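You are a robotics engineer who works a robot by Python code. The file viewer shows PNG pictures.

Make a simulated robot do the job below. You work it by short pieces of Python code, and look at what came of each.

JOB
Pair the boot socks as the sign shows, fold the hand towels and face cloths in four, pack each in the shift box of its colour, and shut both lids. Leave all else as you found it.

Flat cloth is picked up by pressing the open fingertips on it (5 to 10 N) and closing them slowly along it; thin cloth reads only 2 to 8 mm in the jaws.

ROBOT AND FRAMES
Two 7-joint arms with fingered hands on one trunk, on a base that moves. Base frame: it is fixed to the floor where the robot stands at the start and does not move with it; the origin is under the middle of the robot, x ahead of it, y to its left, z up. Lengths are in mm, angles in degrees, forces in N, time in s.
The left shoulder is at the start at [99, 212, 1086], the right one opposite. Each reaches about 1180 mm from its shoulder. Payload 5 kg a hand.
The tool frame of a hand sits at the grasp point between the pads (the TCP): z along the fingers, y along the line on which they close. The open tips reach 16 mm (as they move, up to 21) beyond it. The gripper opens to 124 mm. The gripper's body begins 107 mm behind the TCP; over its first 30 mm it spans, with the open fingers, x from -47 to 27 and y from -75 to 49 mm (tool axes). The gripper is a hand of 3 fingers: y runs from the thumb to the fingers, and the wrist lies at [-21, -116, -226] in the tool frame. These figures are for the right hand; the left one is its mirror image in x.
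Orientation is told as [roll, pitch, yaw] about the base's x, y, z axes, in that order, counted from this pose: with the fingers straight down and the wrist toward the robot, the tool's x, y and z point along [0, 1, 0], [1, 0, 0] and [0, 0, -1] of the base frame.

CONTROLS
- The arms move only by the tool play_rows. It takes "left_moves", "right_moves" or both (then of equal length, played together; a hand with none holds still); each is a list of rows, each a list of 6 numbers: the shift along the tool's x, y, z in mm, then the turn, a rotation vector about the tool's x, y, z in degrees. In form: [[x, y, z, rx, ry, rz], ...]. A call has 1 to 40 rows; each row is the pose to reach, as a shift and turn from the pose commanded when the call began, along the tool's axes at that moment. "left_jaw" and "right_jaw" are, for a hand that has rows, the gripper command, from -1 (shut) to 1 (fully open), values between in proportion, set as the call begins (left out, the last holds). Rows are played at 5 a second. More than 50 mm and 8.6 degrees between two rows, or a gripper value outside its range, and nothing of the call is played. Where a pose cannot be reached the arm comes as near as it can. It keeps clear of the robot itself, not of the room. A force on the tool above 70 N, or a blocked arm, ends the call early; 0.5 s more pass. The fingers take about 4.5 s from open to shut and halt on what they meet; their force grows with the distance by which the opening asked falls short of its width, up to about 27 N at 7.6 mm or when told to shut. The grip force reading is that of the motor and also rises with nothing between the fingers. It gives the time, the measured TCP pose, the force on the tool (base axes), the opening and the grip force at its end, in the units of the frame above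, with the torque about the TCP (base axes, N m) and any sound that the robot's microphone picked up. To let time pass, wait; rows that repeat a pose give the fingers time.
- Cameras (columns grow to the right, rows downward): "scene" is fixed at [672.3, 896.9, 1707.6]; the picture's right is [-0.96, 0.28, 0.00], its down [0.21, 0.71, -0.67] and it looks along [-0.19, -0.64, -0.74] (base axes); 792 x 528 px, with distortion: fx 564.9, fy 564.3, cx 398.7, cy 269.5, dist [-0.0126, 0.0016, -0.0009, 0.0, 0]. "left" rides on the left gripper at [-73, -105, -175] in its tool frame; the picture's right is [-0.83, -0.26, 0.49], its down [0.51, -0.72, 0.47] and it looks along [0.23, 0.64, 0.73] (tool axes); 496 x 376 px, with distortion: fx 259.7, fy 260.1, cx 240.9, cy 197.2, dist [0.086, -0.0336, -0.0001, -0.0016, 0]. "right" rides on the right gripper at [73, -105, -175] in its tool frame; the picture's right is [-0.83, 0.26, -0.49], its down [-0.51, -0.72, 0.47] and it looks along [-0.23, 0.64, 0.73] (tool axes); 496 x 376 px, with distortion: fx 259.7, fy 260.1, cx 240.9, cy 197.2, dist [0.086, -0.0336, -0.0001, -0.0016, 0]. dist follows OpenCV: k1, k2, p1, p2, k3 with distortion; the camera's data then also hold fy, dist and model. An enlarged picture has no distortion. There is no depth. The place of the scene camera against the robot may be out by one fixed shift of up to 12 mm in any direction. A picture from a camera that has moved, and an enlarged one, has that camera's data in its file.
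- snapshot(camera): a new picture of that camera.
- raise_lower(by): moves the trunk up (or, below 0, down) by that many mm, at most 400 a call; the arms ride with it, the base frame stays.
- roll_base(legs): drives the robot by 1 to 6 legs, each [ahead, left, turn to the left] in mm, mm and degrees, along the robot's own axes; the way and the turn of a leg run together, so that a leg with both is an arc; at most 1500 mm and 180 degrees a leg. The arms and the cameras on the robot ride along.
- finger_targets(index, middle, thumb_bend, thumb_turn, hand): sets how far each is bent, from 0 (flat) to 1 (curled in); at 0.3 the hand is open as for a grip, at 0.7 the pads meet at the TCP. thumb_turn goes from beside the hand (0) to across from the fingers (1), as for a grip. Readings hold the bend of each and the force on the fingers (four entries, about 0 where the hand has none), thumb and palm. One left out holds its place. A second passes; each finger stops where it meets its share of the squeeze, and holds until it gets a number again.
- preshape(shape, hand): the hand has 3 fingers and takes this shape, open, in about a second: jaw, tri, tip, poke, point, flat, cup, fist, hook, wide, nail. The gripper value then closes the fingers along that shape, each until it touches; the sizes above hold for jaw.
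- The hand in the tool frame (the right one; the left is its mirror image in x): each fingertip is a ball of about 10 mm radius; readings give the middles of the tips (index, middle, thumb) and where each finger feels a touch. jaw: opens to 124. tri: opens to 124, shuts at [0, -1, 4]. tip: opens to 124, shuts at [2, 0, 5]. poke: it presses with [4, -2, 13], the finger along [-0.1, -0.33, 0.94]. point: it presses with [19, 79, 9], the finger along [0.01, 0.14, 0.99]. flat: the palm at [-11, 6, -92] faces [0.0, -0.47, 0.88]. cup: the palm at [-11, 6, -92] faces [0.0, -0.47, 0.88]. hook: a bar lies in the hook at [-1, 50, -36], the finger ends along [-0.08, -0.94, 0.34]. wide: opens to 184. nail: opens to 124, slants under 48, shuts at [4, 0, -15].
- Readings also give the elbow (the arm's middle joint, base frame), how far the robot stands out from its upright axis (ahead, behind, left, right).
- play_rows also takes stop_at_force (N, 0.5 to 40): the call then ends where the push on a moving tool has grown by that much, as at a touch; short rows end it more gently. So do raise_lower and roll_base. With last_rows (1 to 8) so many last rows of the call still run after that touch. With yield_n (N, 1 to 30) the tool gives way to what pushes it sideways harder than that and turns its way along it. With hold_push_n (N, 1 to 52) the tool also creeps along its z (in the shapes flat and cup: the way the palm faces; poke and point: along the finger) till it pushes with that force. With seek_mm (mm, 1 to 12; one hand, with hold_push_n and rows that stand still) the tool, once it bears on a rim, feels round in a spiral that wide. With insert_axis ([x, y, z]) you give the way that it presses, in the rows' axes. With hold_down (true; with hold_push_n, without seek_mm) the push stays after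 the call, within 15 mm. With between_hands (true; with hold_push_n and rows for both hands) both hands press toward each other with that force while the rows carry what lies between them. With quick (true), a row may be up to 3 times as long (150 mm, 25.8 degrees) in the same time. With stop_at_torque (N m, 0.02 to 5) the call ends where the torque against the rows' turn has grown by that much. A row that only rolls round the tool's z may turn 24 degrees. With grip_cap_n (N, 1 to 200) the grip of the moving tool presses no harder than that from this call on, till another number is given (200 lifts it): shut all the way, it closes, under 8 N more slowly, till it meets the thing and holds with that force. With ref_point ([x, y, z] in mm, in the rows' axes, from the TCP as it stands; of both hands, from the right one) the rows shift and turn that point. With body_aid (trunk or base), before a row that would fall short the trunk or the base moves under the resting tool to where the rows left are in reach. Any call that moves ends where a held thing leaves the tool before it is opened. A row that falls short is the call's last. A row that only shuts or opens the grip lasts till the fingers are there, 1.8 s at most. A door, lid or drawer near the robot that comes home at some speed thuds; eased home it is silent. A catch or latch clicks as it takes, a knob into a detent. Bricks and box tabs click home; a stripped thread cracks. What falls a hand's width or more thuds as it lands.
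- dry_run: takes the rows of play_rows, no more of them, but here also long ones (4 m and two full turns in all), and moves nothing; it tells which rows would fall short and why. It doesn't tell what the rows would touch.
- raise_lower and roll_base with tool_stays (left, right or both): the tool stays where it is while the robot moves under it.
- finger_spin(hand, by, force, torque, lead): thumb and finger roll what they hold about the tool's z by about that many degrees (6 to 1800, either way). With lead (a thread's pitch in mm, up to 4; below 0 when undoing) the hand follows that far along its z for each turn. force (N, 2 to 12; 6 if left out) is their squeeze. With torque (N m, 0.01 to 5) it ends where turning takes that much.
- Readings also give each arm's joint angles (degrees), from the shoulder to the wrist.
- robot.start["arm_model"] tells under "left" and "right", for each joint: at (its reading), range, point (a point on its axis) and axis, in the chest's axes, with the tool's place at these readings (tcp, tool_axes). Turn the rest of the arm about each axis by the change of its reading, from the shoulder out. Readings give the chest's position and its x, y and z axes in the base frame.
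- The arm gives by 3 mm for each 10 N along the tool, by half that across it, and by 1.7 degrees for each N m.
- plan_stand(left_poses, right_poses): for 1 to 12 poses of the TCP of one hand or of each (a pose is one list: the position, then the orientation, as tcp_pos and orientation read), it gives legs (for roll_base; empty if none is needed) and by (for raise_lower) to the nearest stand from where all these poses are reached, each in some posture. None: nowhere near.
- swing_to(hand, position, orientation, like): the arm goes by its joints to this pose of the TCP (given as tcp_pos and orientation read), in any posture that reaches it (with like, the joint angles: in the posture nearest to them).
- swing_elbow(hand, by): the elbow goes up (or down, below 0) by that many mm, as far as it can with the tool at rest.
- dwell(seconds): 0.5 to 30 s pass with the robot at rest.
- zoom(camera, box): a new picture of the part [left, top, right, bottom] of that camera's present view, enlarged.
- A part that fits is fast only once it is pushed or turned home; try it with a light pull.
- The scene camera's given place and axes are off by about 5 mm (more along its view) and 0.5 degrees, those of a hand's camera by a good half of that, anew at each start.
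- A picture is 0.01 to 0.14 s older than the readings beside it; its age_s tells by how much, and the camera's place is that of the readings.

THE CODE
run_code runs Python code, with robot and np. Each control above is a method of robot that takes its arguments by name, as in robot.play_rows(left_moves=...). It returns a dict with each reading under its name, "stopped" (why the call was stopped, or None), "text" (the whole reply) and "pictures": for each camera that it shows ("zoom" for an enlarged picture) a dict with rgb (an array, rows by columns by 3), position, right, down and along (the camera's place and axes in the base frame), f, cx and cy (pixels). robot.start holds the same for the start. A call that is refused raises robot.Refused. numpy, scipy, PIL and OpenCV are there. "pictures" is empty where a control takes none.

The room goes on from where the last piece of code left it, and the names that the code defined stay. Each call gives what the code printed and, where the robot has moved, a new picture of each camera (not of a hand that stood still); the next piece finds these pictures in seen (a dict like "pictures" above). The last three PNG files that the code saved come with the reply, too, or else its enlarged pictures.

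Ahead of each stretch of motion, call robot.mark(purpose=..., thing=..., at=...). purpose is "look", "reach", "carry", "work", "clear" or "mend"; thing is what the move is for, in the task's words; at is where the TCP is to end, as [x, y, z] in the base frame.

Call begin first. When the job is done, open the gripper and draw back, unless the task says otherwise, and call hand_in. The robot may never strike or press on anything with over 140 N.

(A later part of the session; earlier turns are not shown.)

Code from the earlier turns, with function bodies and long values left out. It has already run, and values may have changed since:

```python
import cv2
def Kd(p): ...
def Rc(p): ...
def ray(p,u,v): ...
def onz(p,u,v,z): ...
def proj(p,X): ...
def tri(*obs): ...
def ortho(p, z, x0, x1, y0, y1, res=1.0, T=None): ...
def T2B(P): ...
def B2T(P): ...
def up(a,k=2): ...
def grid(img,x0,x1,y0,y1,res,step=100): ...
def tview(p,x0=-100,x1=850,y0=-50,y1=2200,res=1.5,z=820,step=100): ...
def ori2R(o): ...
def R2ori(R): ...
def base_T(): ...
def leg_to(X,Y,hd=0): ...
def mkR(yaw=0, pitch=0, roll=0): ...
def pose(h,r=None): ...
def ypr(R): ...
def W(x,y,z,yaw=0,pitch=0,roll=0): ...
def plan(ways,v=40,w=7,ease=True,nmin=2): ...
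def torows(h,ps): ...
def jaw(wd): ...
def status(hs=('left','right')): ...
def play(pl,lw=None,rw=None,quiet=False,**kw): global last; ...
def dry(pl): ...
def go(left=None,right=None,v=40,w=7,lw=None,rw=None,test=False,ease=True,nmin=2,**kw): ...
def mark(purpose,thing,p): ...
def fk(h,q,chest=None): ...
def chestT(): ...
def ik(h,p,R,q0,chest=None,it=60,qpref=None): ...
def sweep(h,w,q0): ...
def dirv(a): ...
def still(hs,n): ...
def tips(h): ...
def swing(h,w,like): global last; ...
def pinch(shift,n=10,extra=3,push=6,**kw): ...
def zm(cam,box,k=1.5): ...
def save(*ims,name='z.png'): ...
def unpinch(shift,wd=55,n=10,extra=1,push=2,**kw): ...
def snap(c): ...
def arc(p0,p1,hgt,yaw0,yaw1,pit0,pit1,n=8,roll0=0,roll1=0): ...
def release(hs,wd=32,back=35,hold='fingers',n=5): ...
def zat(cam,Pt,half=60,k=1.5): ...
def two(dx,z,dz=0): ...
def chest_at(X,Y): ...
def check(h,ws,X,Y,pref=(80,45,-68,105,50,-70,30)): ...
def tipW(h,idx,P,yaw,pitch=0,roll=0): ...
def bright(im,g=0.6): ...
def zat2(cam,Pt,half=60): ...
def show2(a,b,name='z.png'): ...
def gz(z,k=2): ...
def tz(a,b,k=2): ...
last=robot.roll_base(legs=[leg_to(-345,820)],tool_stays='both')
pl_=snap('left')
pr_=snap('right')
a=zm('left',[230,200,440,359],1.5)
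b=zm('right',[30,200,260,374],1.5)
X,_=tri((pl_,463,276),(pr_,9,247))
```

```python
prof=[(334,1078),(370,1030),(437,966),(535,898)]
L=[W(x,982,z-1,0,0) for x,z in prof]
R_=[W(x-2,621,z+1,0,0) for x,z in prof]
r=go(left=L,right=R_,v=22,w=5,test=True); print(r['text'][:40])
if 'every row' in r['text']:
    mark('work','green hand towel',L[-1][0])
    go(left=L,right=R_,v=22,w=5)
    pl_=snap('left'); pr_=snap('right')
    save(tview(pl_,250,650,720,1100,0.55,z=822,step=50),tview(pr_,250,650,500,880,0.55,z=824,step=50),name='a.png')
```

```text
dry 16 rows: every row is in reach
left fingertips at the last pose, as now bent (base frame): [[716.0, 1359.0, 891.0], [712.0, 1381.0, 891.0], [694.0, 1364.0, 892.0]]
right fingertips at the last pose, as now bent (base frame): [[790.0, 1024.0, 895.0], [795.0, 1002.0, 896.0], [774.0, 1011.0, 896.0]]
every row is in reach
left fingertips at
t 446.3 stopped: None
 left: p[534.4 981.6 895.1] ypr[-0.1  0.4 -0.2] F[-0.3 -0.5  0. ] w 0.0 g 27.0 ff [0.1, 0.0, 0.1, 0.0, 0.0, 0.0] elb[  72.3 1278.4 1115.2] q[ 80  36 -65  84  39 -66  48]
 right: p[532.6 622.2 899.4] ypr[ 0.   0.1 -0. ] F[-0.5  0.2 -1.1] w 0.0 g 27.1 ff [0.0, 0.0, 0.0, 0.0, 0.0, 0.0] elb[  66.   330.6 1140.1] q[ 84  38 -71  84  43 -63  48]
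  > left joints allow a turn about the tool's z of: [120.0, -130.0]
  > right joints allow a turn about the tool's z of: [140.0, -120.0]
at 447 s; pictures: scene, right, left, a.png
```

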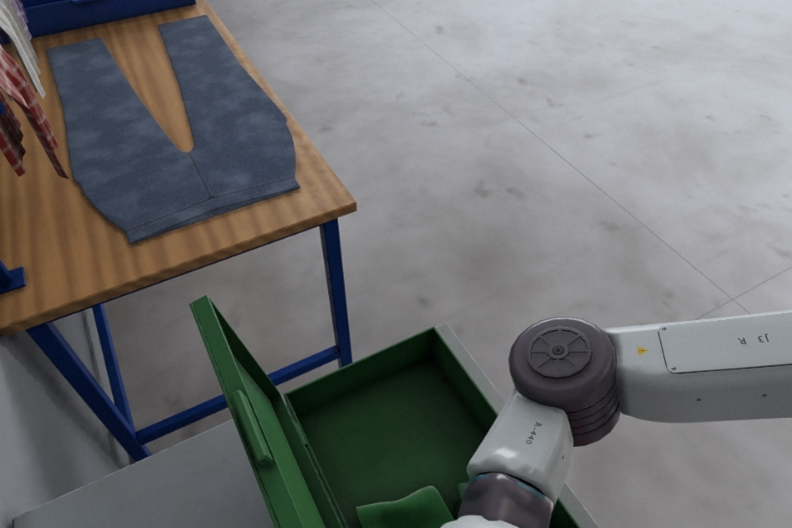

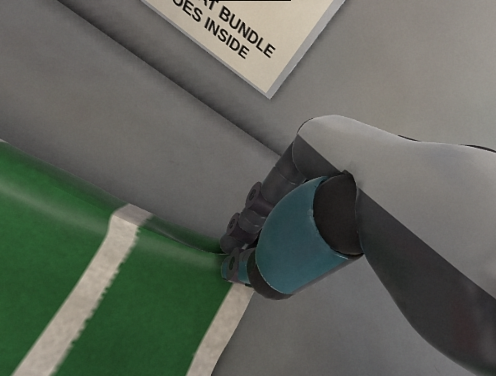

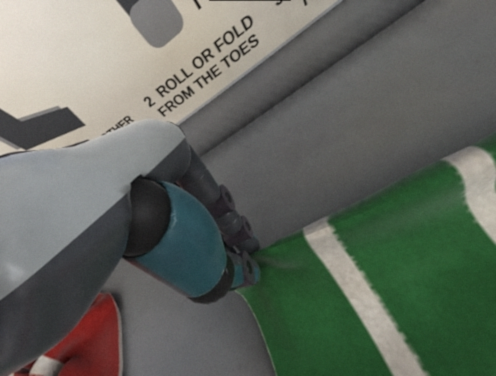

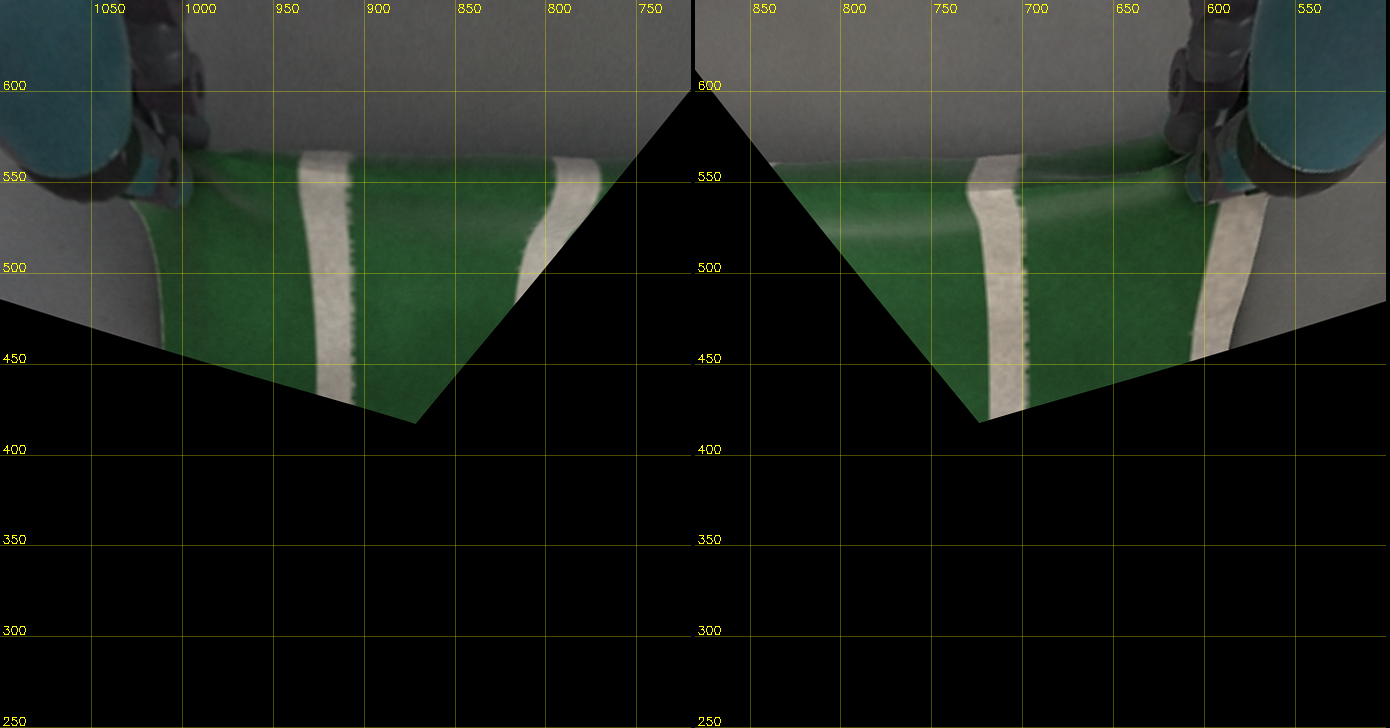

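```python
prof=[(510,916),(472,927),(440,920),(418,903)]
L=[W(x,982,z-1,0,0) for x,z in prof]
R_=[W(x-2,621,z+1,0,0) for x,z in prof]
mark('work','green hand towel',[395,982,855])
go(left=L,right=R_,v=16,w=4)
pl_=snap('left'); pr_=snap('right')
save(tview(pl_,250,600,720,1100,0.55,z=822,step=50),tview(pr_,250,600,500,880,0.55,z=824,step=50),name='a.png')
```

```text
t 449.2 stopped: None
 left: p[417.6 982.  902.5] ypr[-0.1 -0.1  0.2] F[-0.1 -0.3  0. ] w 0.0 g 26.9 ff [0.0, 0.1, 0.0, 0.1, 0.1, 0.1] elb[  16.7 1342.  1111.2] q[ 76  45 -66 105  36 -73  58]
 right: p[416.1 620.  904.3] ypr[ 0.  -0.1  0.1] F[-0.3  0.3 -0.7] w 0.0 g 27.1 ff [0.1, 0.0, 0.0, 0.0, 0.0, 0.1] elb[   6.6  267.1 1141. ] q[ 80  49 -72 105  39 -69  59]
  > left joints allow a turn about the tool's z of: [210.0, -120.0]
  > right joints allow a turn about the tool's z of: [120.0, -210.0]
at 449 s; pictures: scene, right, left, a.png
```

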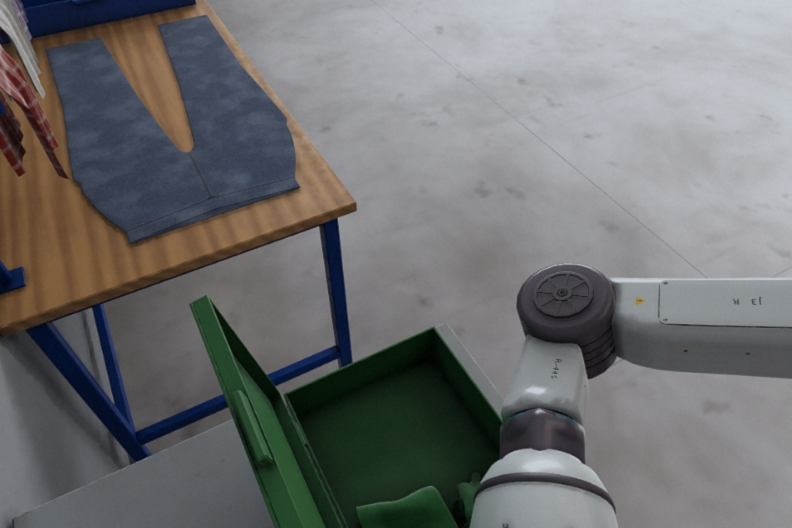

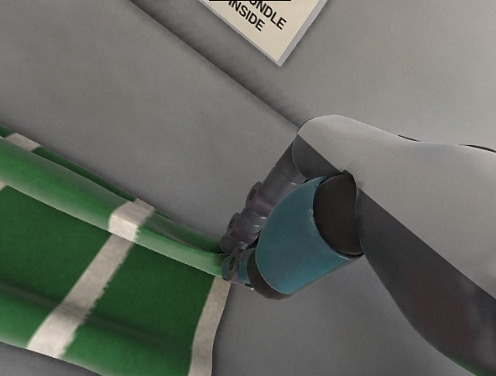

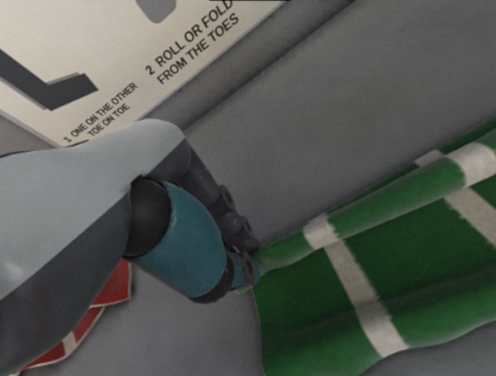

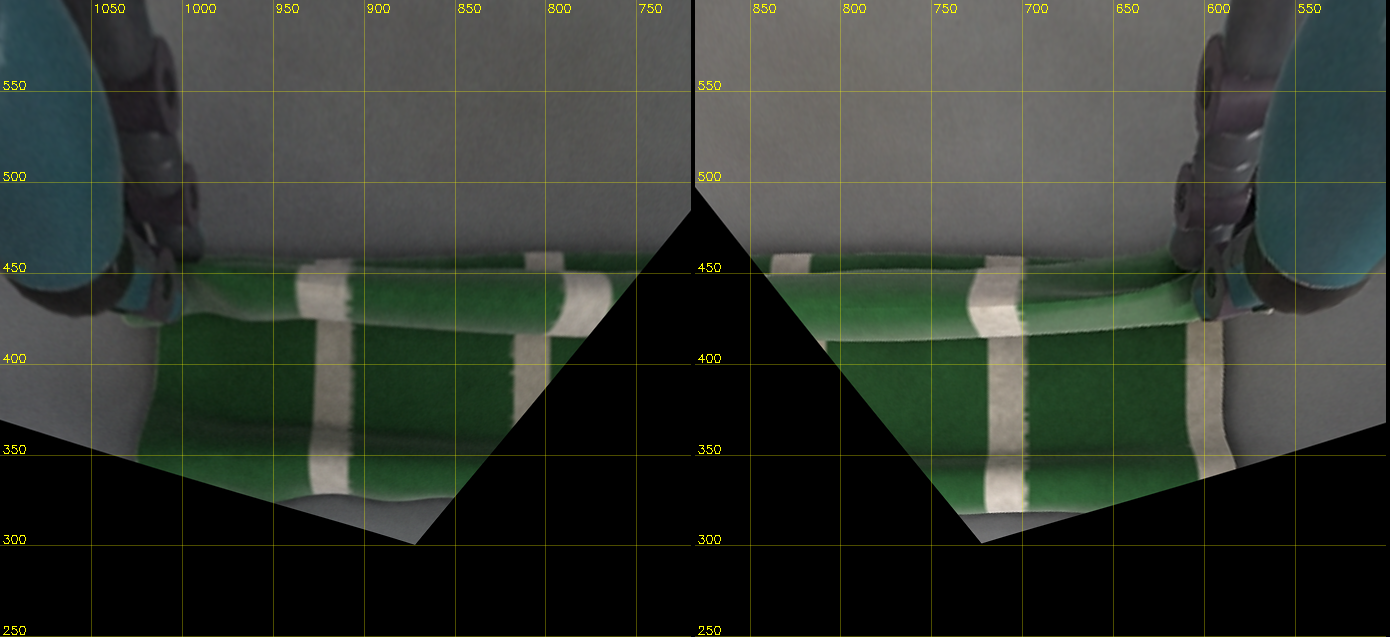

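```python
a=bright(zm('left',[250,230,442,376],1.5)); b=bright(zm('right',[0,215,235,376],1.5)); save(a,b,name='a.png')
```

```text
at 449 s; pictures: a.png
```

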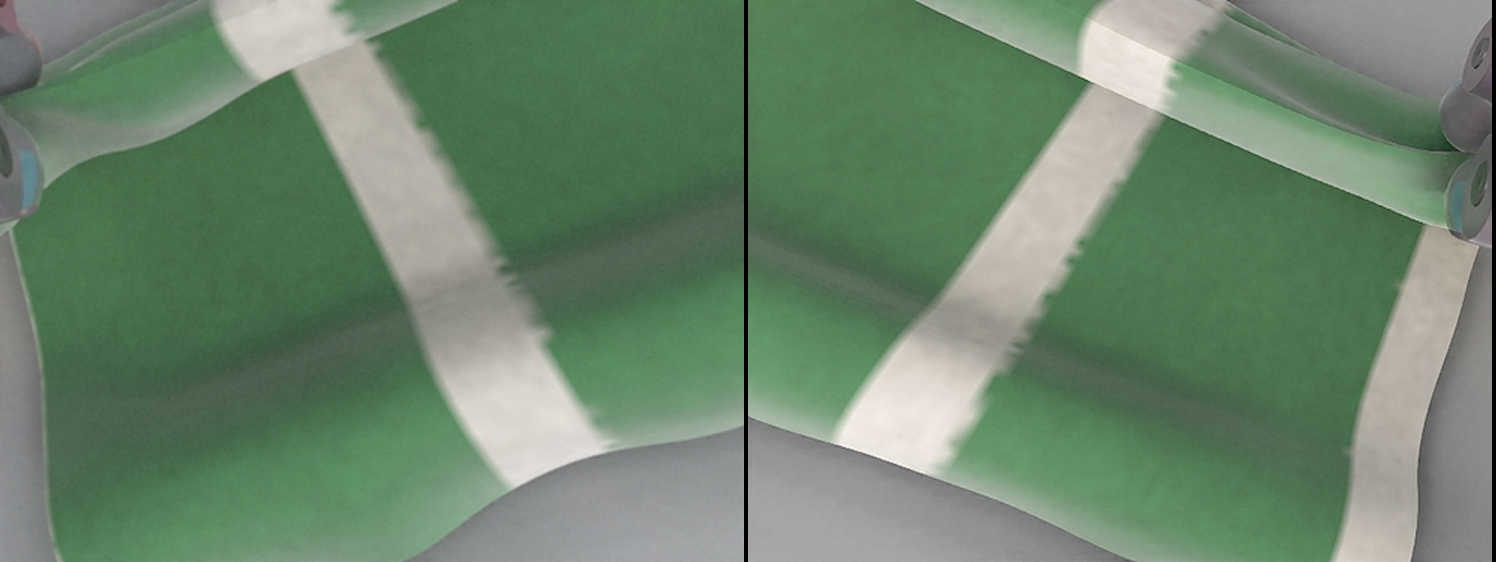

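```python
prof=[(470,922),(535,905),(612,888)]
L=[W(x,982,z-1,0,0) for x,z in prof]
R_=[W(x-2,621,z+1,0,0) for x,z in prof]
r=go(left=L,right=R_,v=22,w=5,test=True); print(r['text'][:40])
if 'every row' in r['text']:
    mark('mend','green hand towel',L[-1][0])
    go(left=L,right=R_,v=22,w=4,quiet=True)
    if not last['stopped']:
        prof=[(585,912),(545,927),(505,922),(478,903)]
        L=[W(x,982,z-1,0,6*i/3) for i,(x,z) in enumerate(prof)]
        R_=[W(x-2,621,z+1,0,6*i/3) for i,(x,z) in enumerate(prof)]
        mark('work','green hand towel',[440,982,855])
        go(left=L,right=R_,v=17,w=4)
    pl_=snap('left'); pr_=snap('right')
    save(tview(pl_,280,630,720,1100,0.55,z=822,step=50),tview(pr_,280,630,500,880,0.55,z=824,step=50),name='a.png')
```

```text
dry 11 rows: every row is in reach
left fingertips at the last pose, as now bent (base frame): [[792.0, 1377.0, 882.0], [788.0, 1399.0, 882.0], [770.0, 1381.0, 883.0]]
right fingertips at the last pose, as now bent (base frame): [[866.0, 1041.0, 884.0], [871.0, 1018.0, 885.0], [849.0, 1027.0, 885.0]]
every row is in reach
left fingertips at
t 454.6 stopped: None
 left: p[477.8 982.4 901.2] ypr[ 0.   5.7 -0. ] F[ 0.1 -0.3 -0.2] w 0.0 g 26.6 ff [0.1, 0.0, 0.0, 0.0, 0.0, 0.0] elb[  58.  1302.  1119.1] q[ 80  39 -66  91  44 -73  49]
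 right: p[475.7 621.1 903.1] ypr[-0.1  5.8 -0.2] F[-0.5  0.2 -0.3] w 0.0 g 26.7 ff [0.0, 0.1, 0.1, 0.0, 0.0, 0.0] elb[  50.7  308.4 1146.1] q[ 84  42 -71  91  47 -70  50]
  > left joints allow a turn about the tool's z of: [150.0, -150.0]
  > right joints allow a turn about the tool's z of: [150.0, -150.0]
  > the right forearm leant on something, up to 4 N
at 455 s; pictures: scene, right, left, a.png
```

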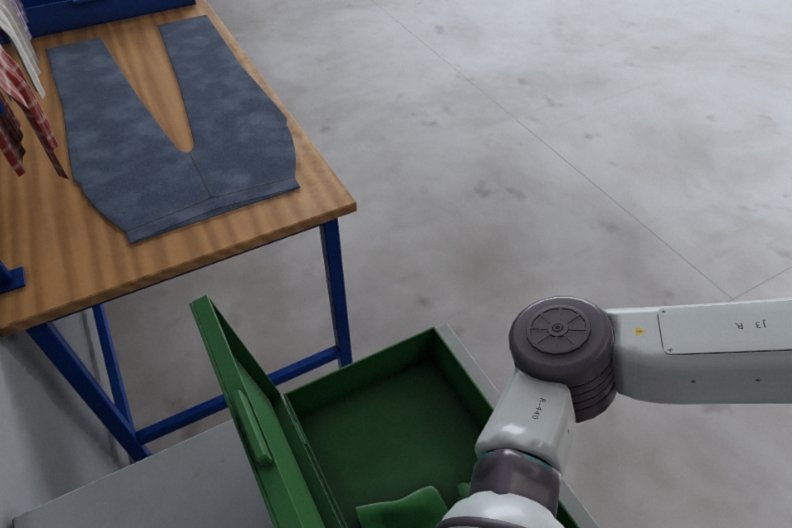

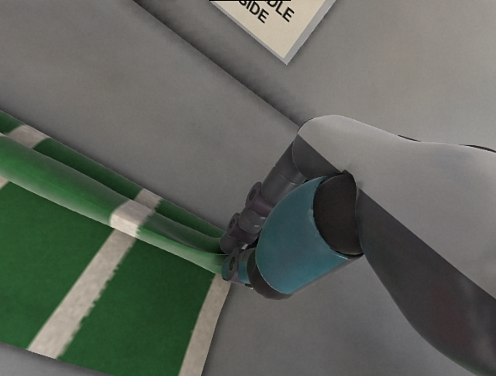

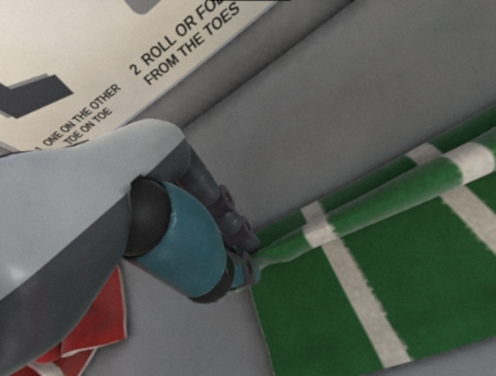

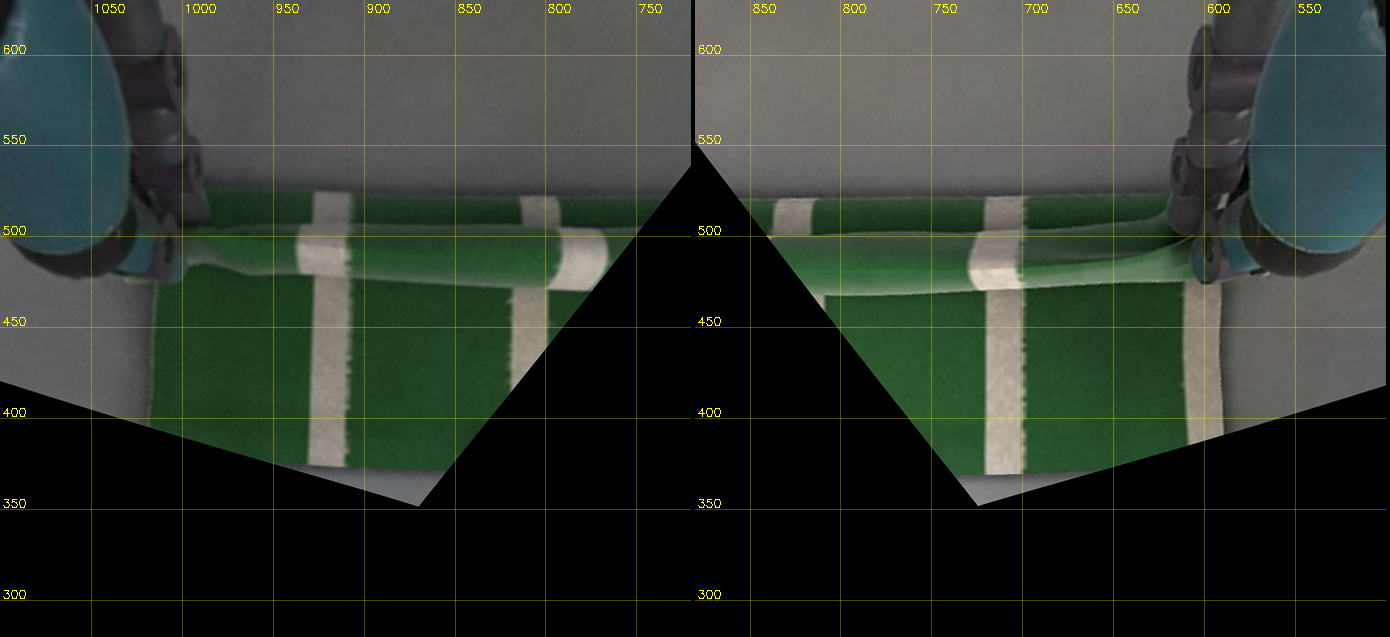

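```python
L=[W(455,983,888,0,-4),W(438,984,870,0,-14),W(431,984,854,0,-22)]
R_=[W(452,621,890,0,-4),W(434,621,872,0,-14),W(427,621,856,0,-22)]
mark('work','green hand towel',L[-1][0])
go(left=L,right=R_,v=14,w=4,quiet=True)
print(last['stopped'])
mark('clear','green hand towel',[440,975,900])
go(left=[W(432,984,858,0,-20),W(436,982,880,0,-8),W(445,975,902,0,6)],right=[W(428,621,860,0,-20),W(432,623,882,0,-8),W(441,630,904,0,6)],v=12,w=4,lw=55,rw=55)
pl_=snap('left'); pr_=snap('right')
save(tview(pl_,280,630,720,1100,0.55,z=826,step=50),tview(pr_,280,630,500,880,0.55,z=828,step=50),name='a.png')
```

```text
None
t 459.8 stopped: None
 left: p[444.6 974.6 901.6] ypr[-0.3  5.8  0.1] F[ 0.2  0.2 -0.1] w 55.4 g 0.1 ff [0.1, 0.1, 0.0, 0.0, 0.1, 0.0] elb[  45.4 1314.1 1116.1] q[ 78  41 -66  97  42 -75  52]
 right: p[440.3 629.7 903.9] ypr[ 0.1  5.9 -0.2] F[-0.1 -0.1 -0.7] w 54.1 g 0.2 ff [0.0, 0.1, 0.0, 0.0, 0.1, 0.0] elb[  36.4  294.2 1145. ] q[ 83  44 -72  98  46 -71  53]
  > left joints allow a turn about the tool's z of: [200.0, -130.0]
  > right joints allow a turn about the tool's z of: [130.0, -200.0]
at 460 s; pictures: scene, right, left, a.png
```

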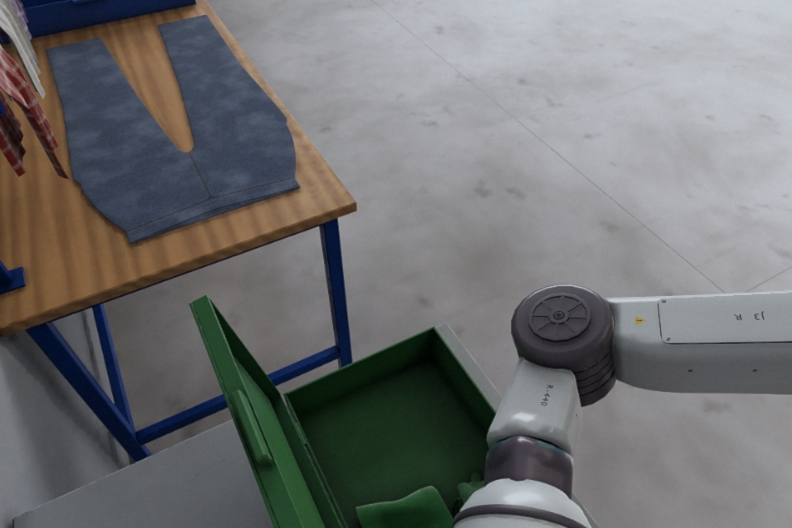

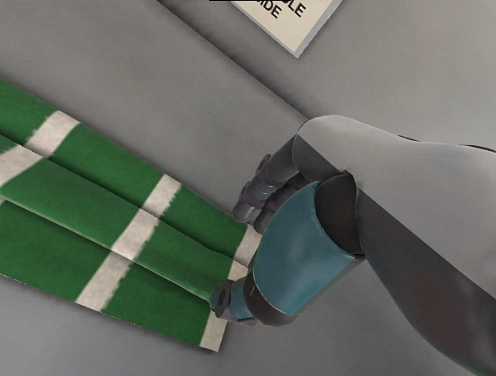

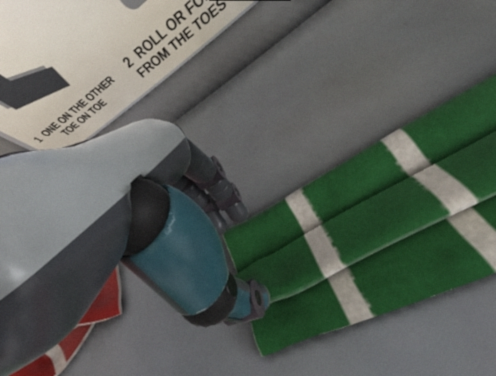

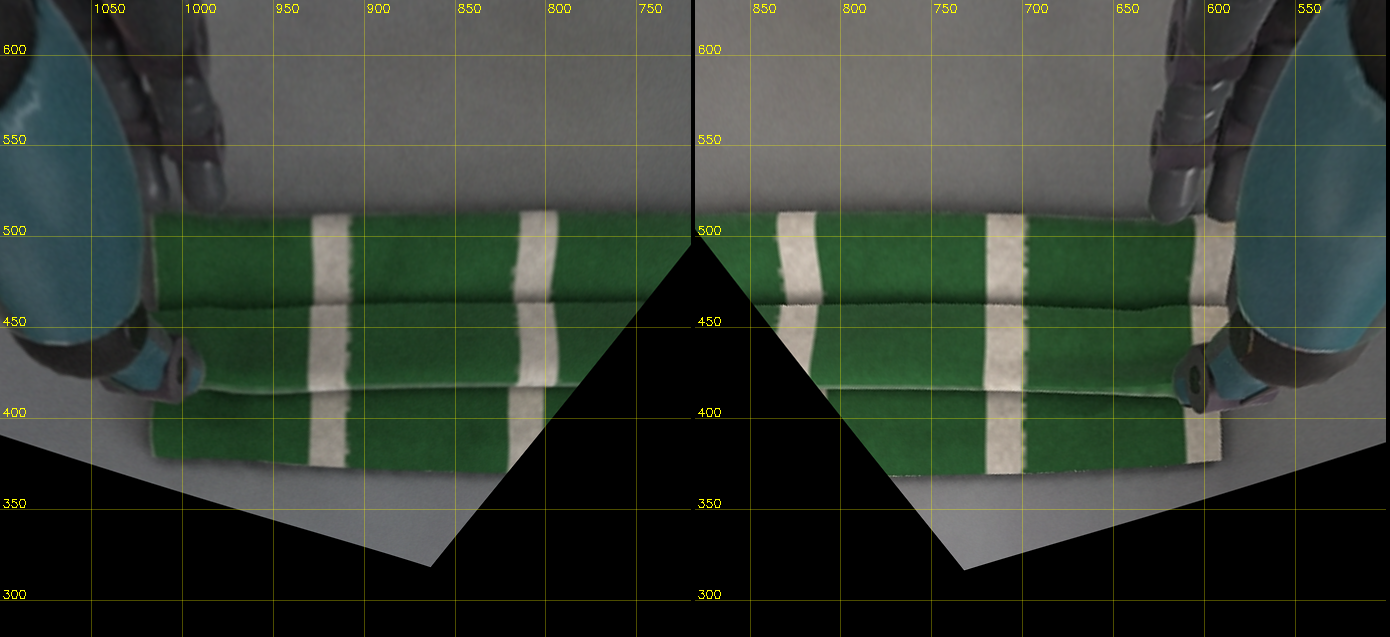

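```python
prof=[(-4,14),(1,0),(42,0),(68,5),(92,11),(102,48)]
L=[tipW('left',slice(0,2),[475-dx,942,843+dz],0,15) for dx,dz in prof]
R_=[tipW('right',slice(0,2),[475-dx,664,845+dz],0,15) for dx,dz in prof]
r=go(left=L,right=R_,v=14,w=4,test=True); print(r['text'][:40])
if 'every row' in r['text']:
    mark('work','green hand towel',L[-1][0])
    go(left=L,right=R_,v=14,w=4)
    pl_=snap('left'); pr_=snap('right')
    save(tview(pl_,280,630,720,1100,0.55,z=826,step=50),tview(pr_,280,630,500,880,0.55,z=828,step=50),name='a.png')
```

```text
dry 16 rows: every row is in reach
left fingertips at the last pose, as now bent (base frame): [[566.0, 1282.0, 892.0], [561.0, 1305.0, 892.0], [493.0, 1274.0, 912.0]]
right fingertips at the last pose, as now bent (base frame): [[621.0, 1033.0, 893.0], [626.0, 1010.0, 893.0], [551.0, 1010.0, 914.0]]
every row is in reach
left fingertips at
t 463.4 stopped: None
 left: p[338.5 938.5 905.9] ypr[ 0.  14.9 -0.1] F[ 0.4 -0.2  0. ] w 55.4 g 0.0 ff [0.0, 0.0, 0.0, 0.0, 0.0, 0.0] elb[  36.3 1324.4 1113.8] q[ 78  42 -67 108  48 -86  60]
 right: p[338.7 667.9 906.7] ypr[-0.1 14.9 -0. ] F[-0.1 -0.2 -0.3] w 54.1 g 0.0 ff [0.1, 0.1, 0.1, 0.1, 0.0, 0.0] elb[  29.   284.4 1146. ] q[ 82  46 -73 108  52 -81  60]
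  > left joints allow a turn about the tool's z of: [220.0, -120.0]
  > right joints allow a turn about the tool's z of: [120.0, -210.0]
at 463 s; pictures: scene, right, left, a.png
```

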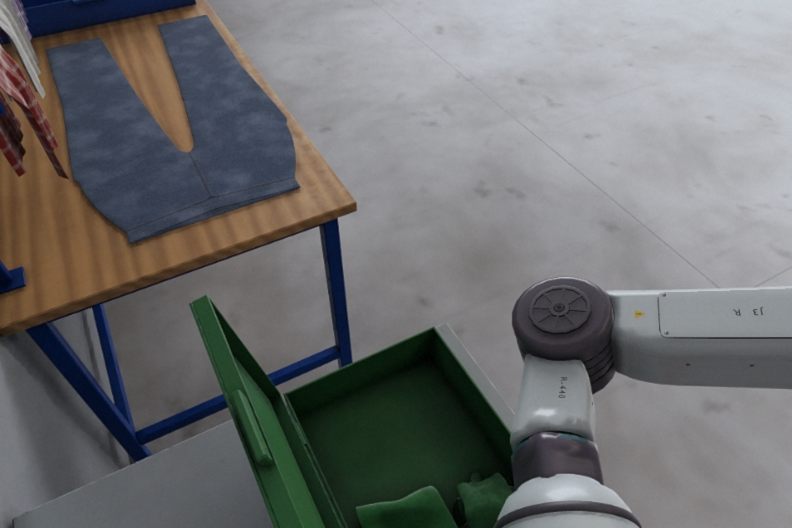

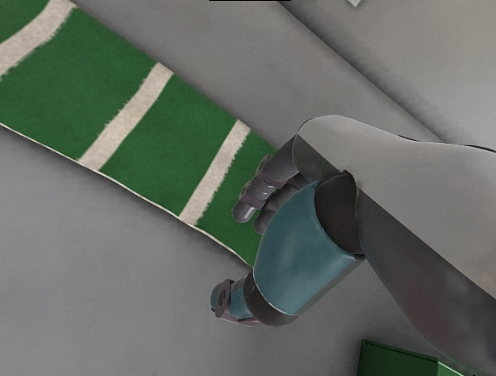

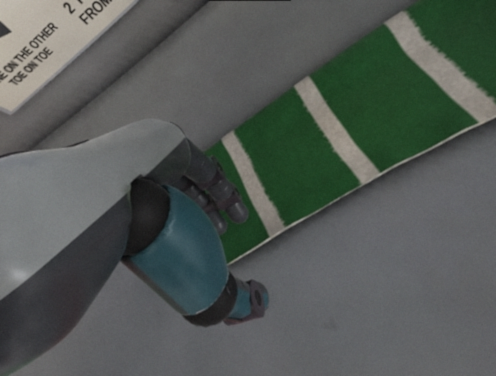

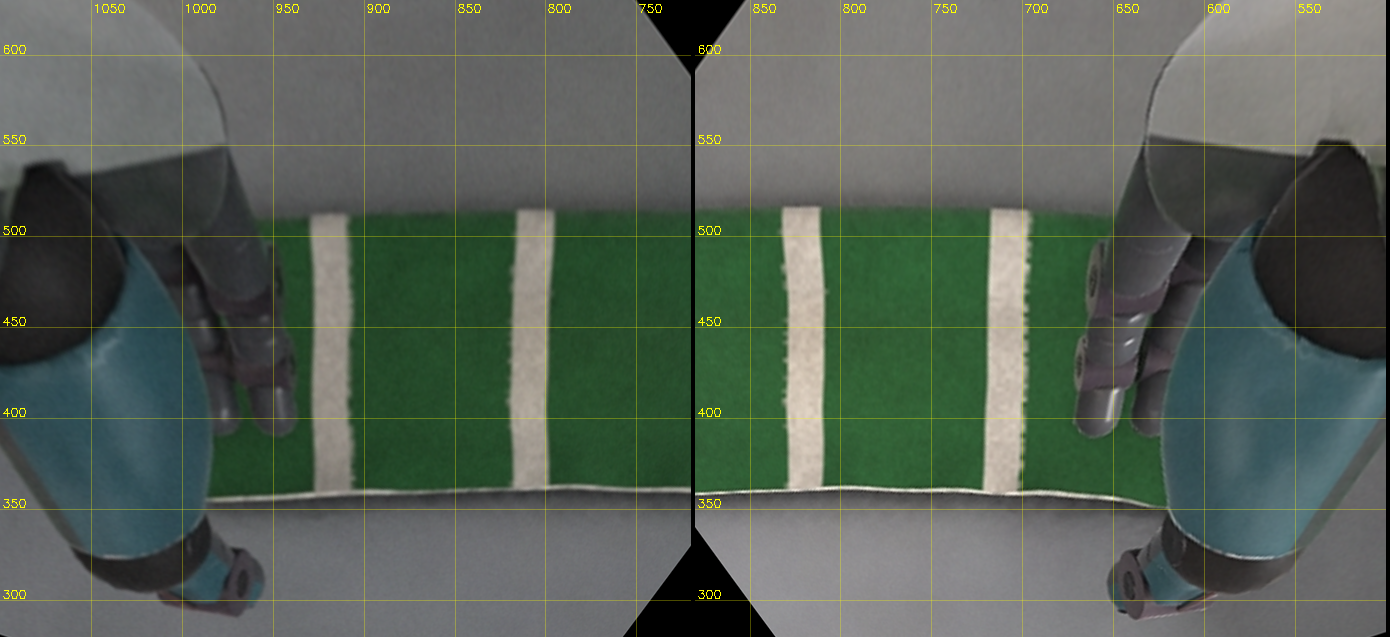

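```python
ps=snap('scene')
save(bright(tview(ps,0,420,0,460,0.6,z=917,step=50)),bright(tview(ps,0,420,0,460,0.6,z=825,step=50)),name='a.png')
print('bench corner',[B2T(onz(ps,356,205,z)).round(0) for z in (800,850,900)], 'leg',B2T(onz(ps,346,365,150)).round(0))
print(base_T(), [k for k in last.keys()])
print(last['text'])
r=go(left=[W(400,980,920,-45,5),W(435,1000,910,-90,0),W(435,985,845,-90,-1.5),W(435,900,990,-90,10),W(435,650,865,-90,30)],v=45,w=8,test=True); print(r['text'][:400])
```

```text
bench corner [array([  -5., -417.,  800.]), array([  17., -365.,  850.]), array([  39., -313.,  900.])] leg [  72. -415.  150.]
(array([-343.9,  817.5]), -0.5499999999999989) ['stopped', 'text', 't', 'left_tcp_pos', 'left_orientation', 'left_wrist_force', 'left_torque', 'left_width', 'left_grasp_force', 'left_shape', 'left_bend', 'left_finger forces', 'left_fingertips', 'left_joint angles', 'left_elbow', 'right_tcp_pos', 'right_orientation', 'right_wrist_force', 'right_torque', 'right_width', 'right_grasp_force', 'right_shape', 'right_bend', 'right_finger forces', 'right_fingertips', 'right_joint angles', 'right_elbow', "left joints allow a turn about the tool's z of", "right joints allow a turn about the tool's z of", 'trunk travel left (down, up)', 'robot x, y, heading', 'stands out', 'chest position', 'chest axes', 'pictures']
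t: 463.4
left_tcp_pos: [530.2, 1282.4, 905.9]
left_orientation: [-0.1, 14.9, 12.5]
left_wrist_force: [0.4, -0.1, 0.0]
left_torque: [0.01, 0.08, -0.03]
left_width: 55.4
left_grasp_force: 0.0
left_shape: jaw
left_bend: [0.52, 0.52, 0.52, 1.0]
left_finger forces: [0.0, 0.0, 0.0, 0.0, 0.0, 0.0]
left_fingertips: [[-8.1, 37.8, 5.3], [16.1, 37.3, 5.3], [-0.1, -38.7, 4.1]]
left_joint angles: [77.7, 42.4, -66.8, 108.4, 48.4, -85.7, 59.6]
left_elbow: [151.9, 1594.1, 1113.8]
right_tcp_pos: [588.7, 1018.2, 906.7]
right_orientation: [0.0, 14.9, 12.4]
right_wrist_force: [-0.1, -0.2, -0.3]
right_torque: [0.03, 0.01, 0.03]
right_width: 54.1
right_grasp_force: 0.0
right_shape: jaw
right_bend: [0.52, 0.52, 0.53, 1.0]
right_finger forces: [0.1, 0.1, 0.1, 0.1, 0.0, 0.0]
right_fingertips: [[7.9, 36.9, 5.1], [-15.8, 37.0, 5.7], [0.1, -38.8, 4.1]]
right_joint angles: [82.5, 45.6, -72.8, 108.4, 51.6, -81.4, 60.1]
right_elbow: [369.0, 577.0, 1146.0]
left joints allow a turn about the tool's z of: [220.0, -120.0]
right joints allow a turn about the tool's z of: [120.0, -210.0]
trunk travel left (down, up): [-494.0, 70.0]
robot x, y, heading: [-110.0, 1017.1, 11.9]
stands out: [770.0, 260.0, 600.0, 620.0]
chest position: [-75.4, 1023.8, 1312.2]
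chest axes: [[0.9155, 0.1966, -0.3511], [-0.21, 0.9777, 0.0], [0.3433, 0.0737, 0.9363]]
dry 25 rows: every row is in reach
left fingertips at the last pose, as now bent (base frame): [[686.0, 991.0, 843.0], [709.0, 996.0, 843.0], [679.0, 1056.0, 882.0]]
every row is in reach
left fingertips at the last pose, as now bent (base frame): [[686.0, 991.0, 843.0], [709.0, 996.0, 843.0], [679.0, 1056.0, 882.0]]
at 463 s; pictures: scene, a.png
```

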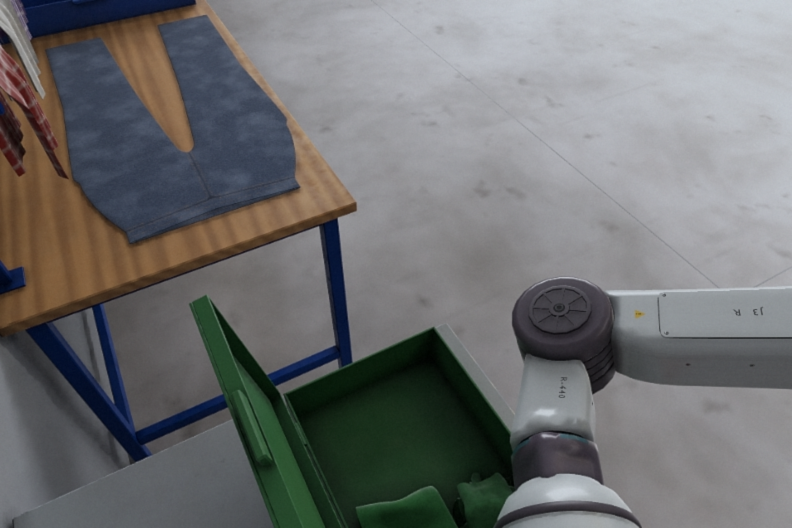

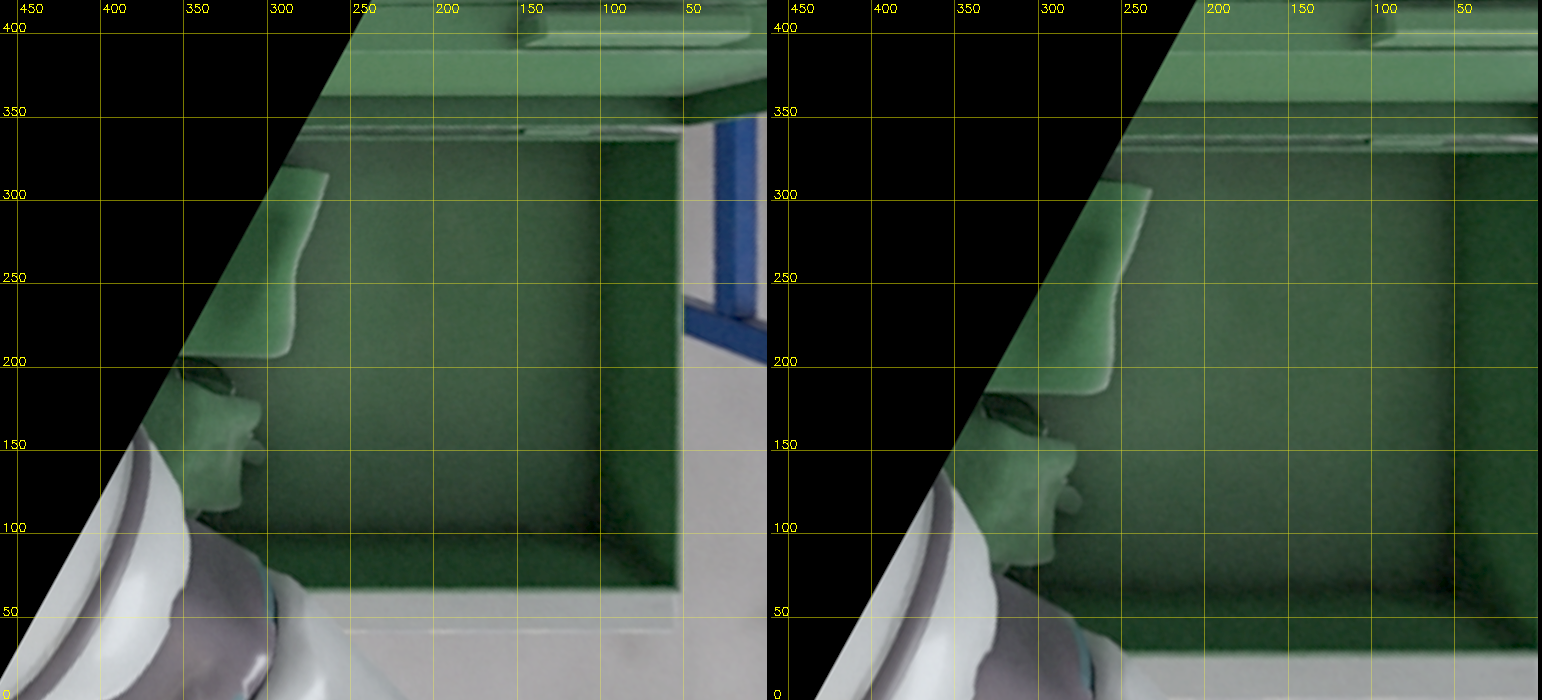

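```python
L=[W(385,965,915,-45,8),W(435,985,900,-90,0)]
R_=[W(250,615,960,0,8),W(150,560,1010,0,0)]
r=go(left=L,right=R_,v=40,w=8,test=True); print(r['text'][:40])
if 'every row' in r['text']:
    mark('reach','green hand towel',[435,980,842])
    go(left=L,right=R_,v=40,w=8,lw=45)
    pl_=snap('left')
    save(tview(pl_,250,600,560,1100,0.55,z=828,step=50),name='a.png')
```

```text
dry 13 rows: right hand would fall short: row 12, 13 (row 12: joint 4 at its end (1 is at the shoulder); short by 7.0 mm and 1.0 degrees; the last pose is in reach with the trunk moved by 50.0 mm; with body_aid the robot looks for a place from which the rows are in reach)
left fingertips at the last pose, as now bent (base frame): [[615.0, 1311.0, 895.0], [638.0, 1316.0, 895.0], [606.0, 1387.0, 896.0]]
right fingertips at the last pose, as now bent (base frame): [[462.0, 888.0, 1006.0], [468.0, 865.0, 1006.0], [390.0, 864.0, 1007.0]]
right hand would fall short: row 12, 13
at 463 s; pictures: scene
```

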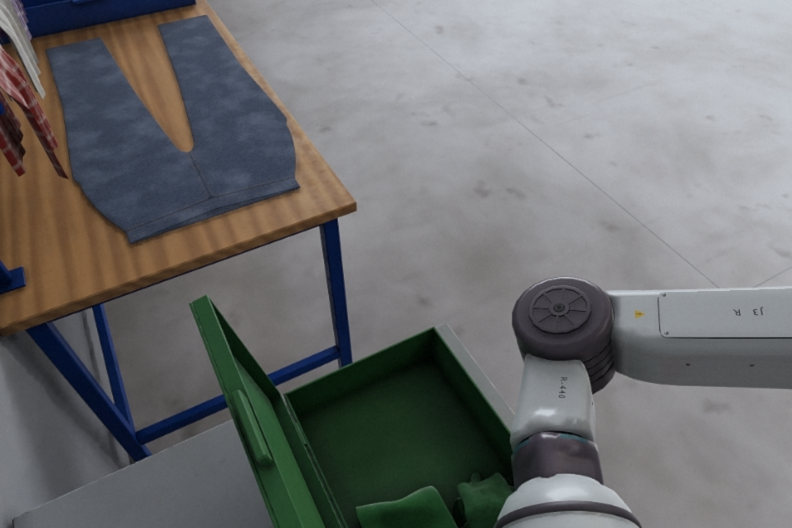

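```python
R_=[W(255,610,950,6,10),W(165,535,985,12,6)]
r=go(left=L,right=R_,v=40,w=8,test=True); print(r['text'][:200])
if 'every row' in r['text']:
    mark('reach','green hand towel',[435,980,842])
    go(left=L,right=R_,v=40,w=8,lw=45)
    pl_=snap('left')
    save(tview(pl_,250,600,560,1100,0.55,z=828,step=50),name='a.png')
```

```text
dry 13 rows: every row is in reach
left fingertips at the last pose, as now bent (base frame): [[615.0, 1311.0, 895.0], [638.0, 1316.0, 895.0], [606.0, 1387.0, 896.0]]
right fingertips at the last pose, as now bent (base frame): [[478.0, 873.0, 977.0], [488.0, 852.0, 977.0], [412.0, 835.0, 986.0]]
every row is in reach
left fingertips at the last pose, as now bent (base frame): [[615.0, 1311.0, 895.0], [638.0, 1316.0, 895.0], [606.0, 1387.0, 896.0]]
right fingertips at the last pose, as now ben
t 466.5 stopped: None
 left: p[435.2 984.1 899.7] ypr[-90.1  -0.2  -0.1] F[ 0.3 -0.5  0. ] w 45.5 g 0.0 ff [0.0, 0.1, 0.0, 0.0, 0.1, 0.0] elb[  62.1 1301.1 1128.1] q[ 81  39 -63  76  99 -73 -63]
 right: p[165.6 535.7 985.6] ypr[11.6  6.1  0. ] F[-0.4  0.2  0. ] w 54.1 g 0.1 ff [0.0, 0.1, 0.0, 0.0, 0.1, 0.0] elb[-183.   140.8 1250. ] q[ 77  79 -68 138  54 -67  52]
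  > left joints allow a turn about the tool's z of: [120.0, -210.0]
  > right joints allow a turn about the tool's z of: [110.0, -230.0]
at 466 s; pictures: scene, right, left, a.png
```

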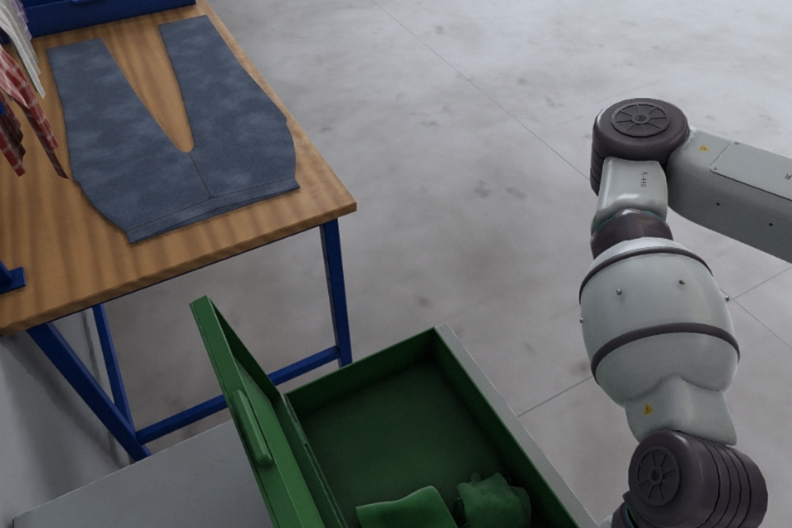

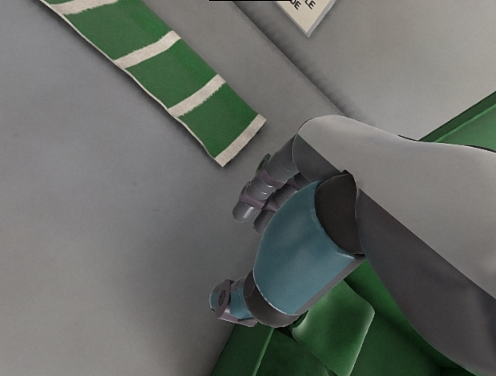

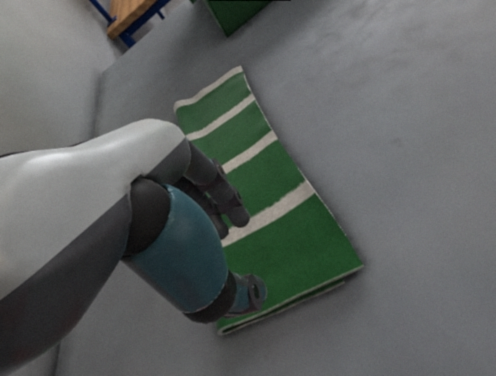

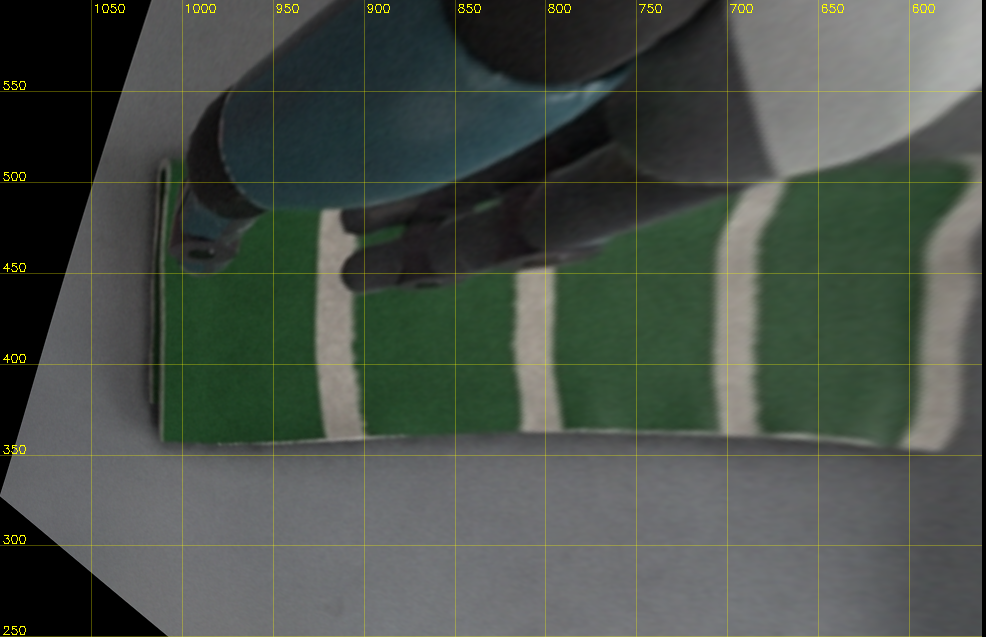

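```python
go(left=[W(439,977,870,-90,-1.5),W(440,975,848,-90,-1.5)],v=18,w=5,quiet=True)
play(still(['left'],5),hold_push_n=7)
pinch({'left':20},n=8,extra=3,push=7)
mark('work','green hand towel',[440,650,865])
go(left=[W(440,950,875,-90,0),W(440,930,915,-90,3)],v=16,w=5)
pl_=snap('left')
save(zat('left',pose('left')[0]-[20,0,20],130,1.5),tview(pl_,250,600,560,1100,0.7,z=828,step=50),name='a.png')
```

```text
t 469.4 stopped: None
 left: p[439.9 975.8 839.2] ypr[-90.   -1.3   0.2] F[ 0.5 -0.   5.9] w 45.5 g 0.0 ff [0.0, 0.0, 0.0, 0.0, 0.1, 0.0] elb[  60.  1282.3 1097.9] q[ 77  36 -62  71  98 -70 -68]
  > left_mean force: [0.57, -0.19, 2.73]
  > right_mean force: [-0.34, 0.18, -0.53]
  > left joints allow a turn about the tool's z of: [110.0, -220.0]
t 472.1 stopped: None
 left: p[440.1 954.8 839.4] ypr[-90.   -1.4   0.2] F[-0.8 -1.   6. ] w 2.6 g 27.5 ff [0.0, 0.1, 0.0, 0.0, 0.0, 0.1] elb[  65.9 1272.7 1094.9] q[ 77  35 -62  71  97 -70 -67]
  > left_mean force: [0.7, -0.22, 6.86]
  > right_mean force: [-0.4, -0.07, -0.54]
  > left joints allow a turn about the tool's z of: [110.0, -220.0]
t 474.1 stopped: None
 left: p[439.9 931.7 911.6] ypr[-89.8   2.9  -0.1] F[ 0.4 -0.6 -0.5] w 0.0 g 26.8 ff [0.0, 0.0, 0.0, 0.1, 0.0, 0.0] elb[  86.  1270.4 1131. ] q[ 83  34 -64  76  94 -74 -57]
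  > left joints allow a turn about the tool's z of: [120.0, -210.0]
at 474 s; pictures: scene, left, a.png
```

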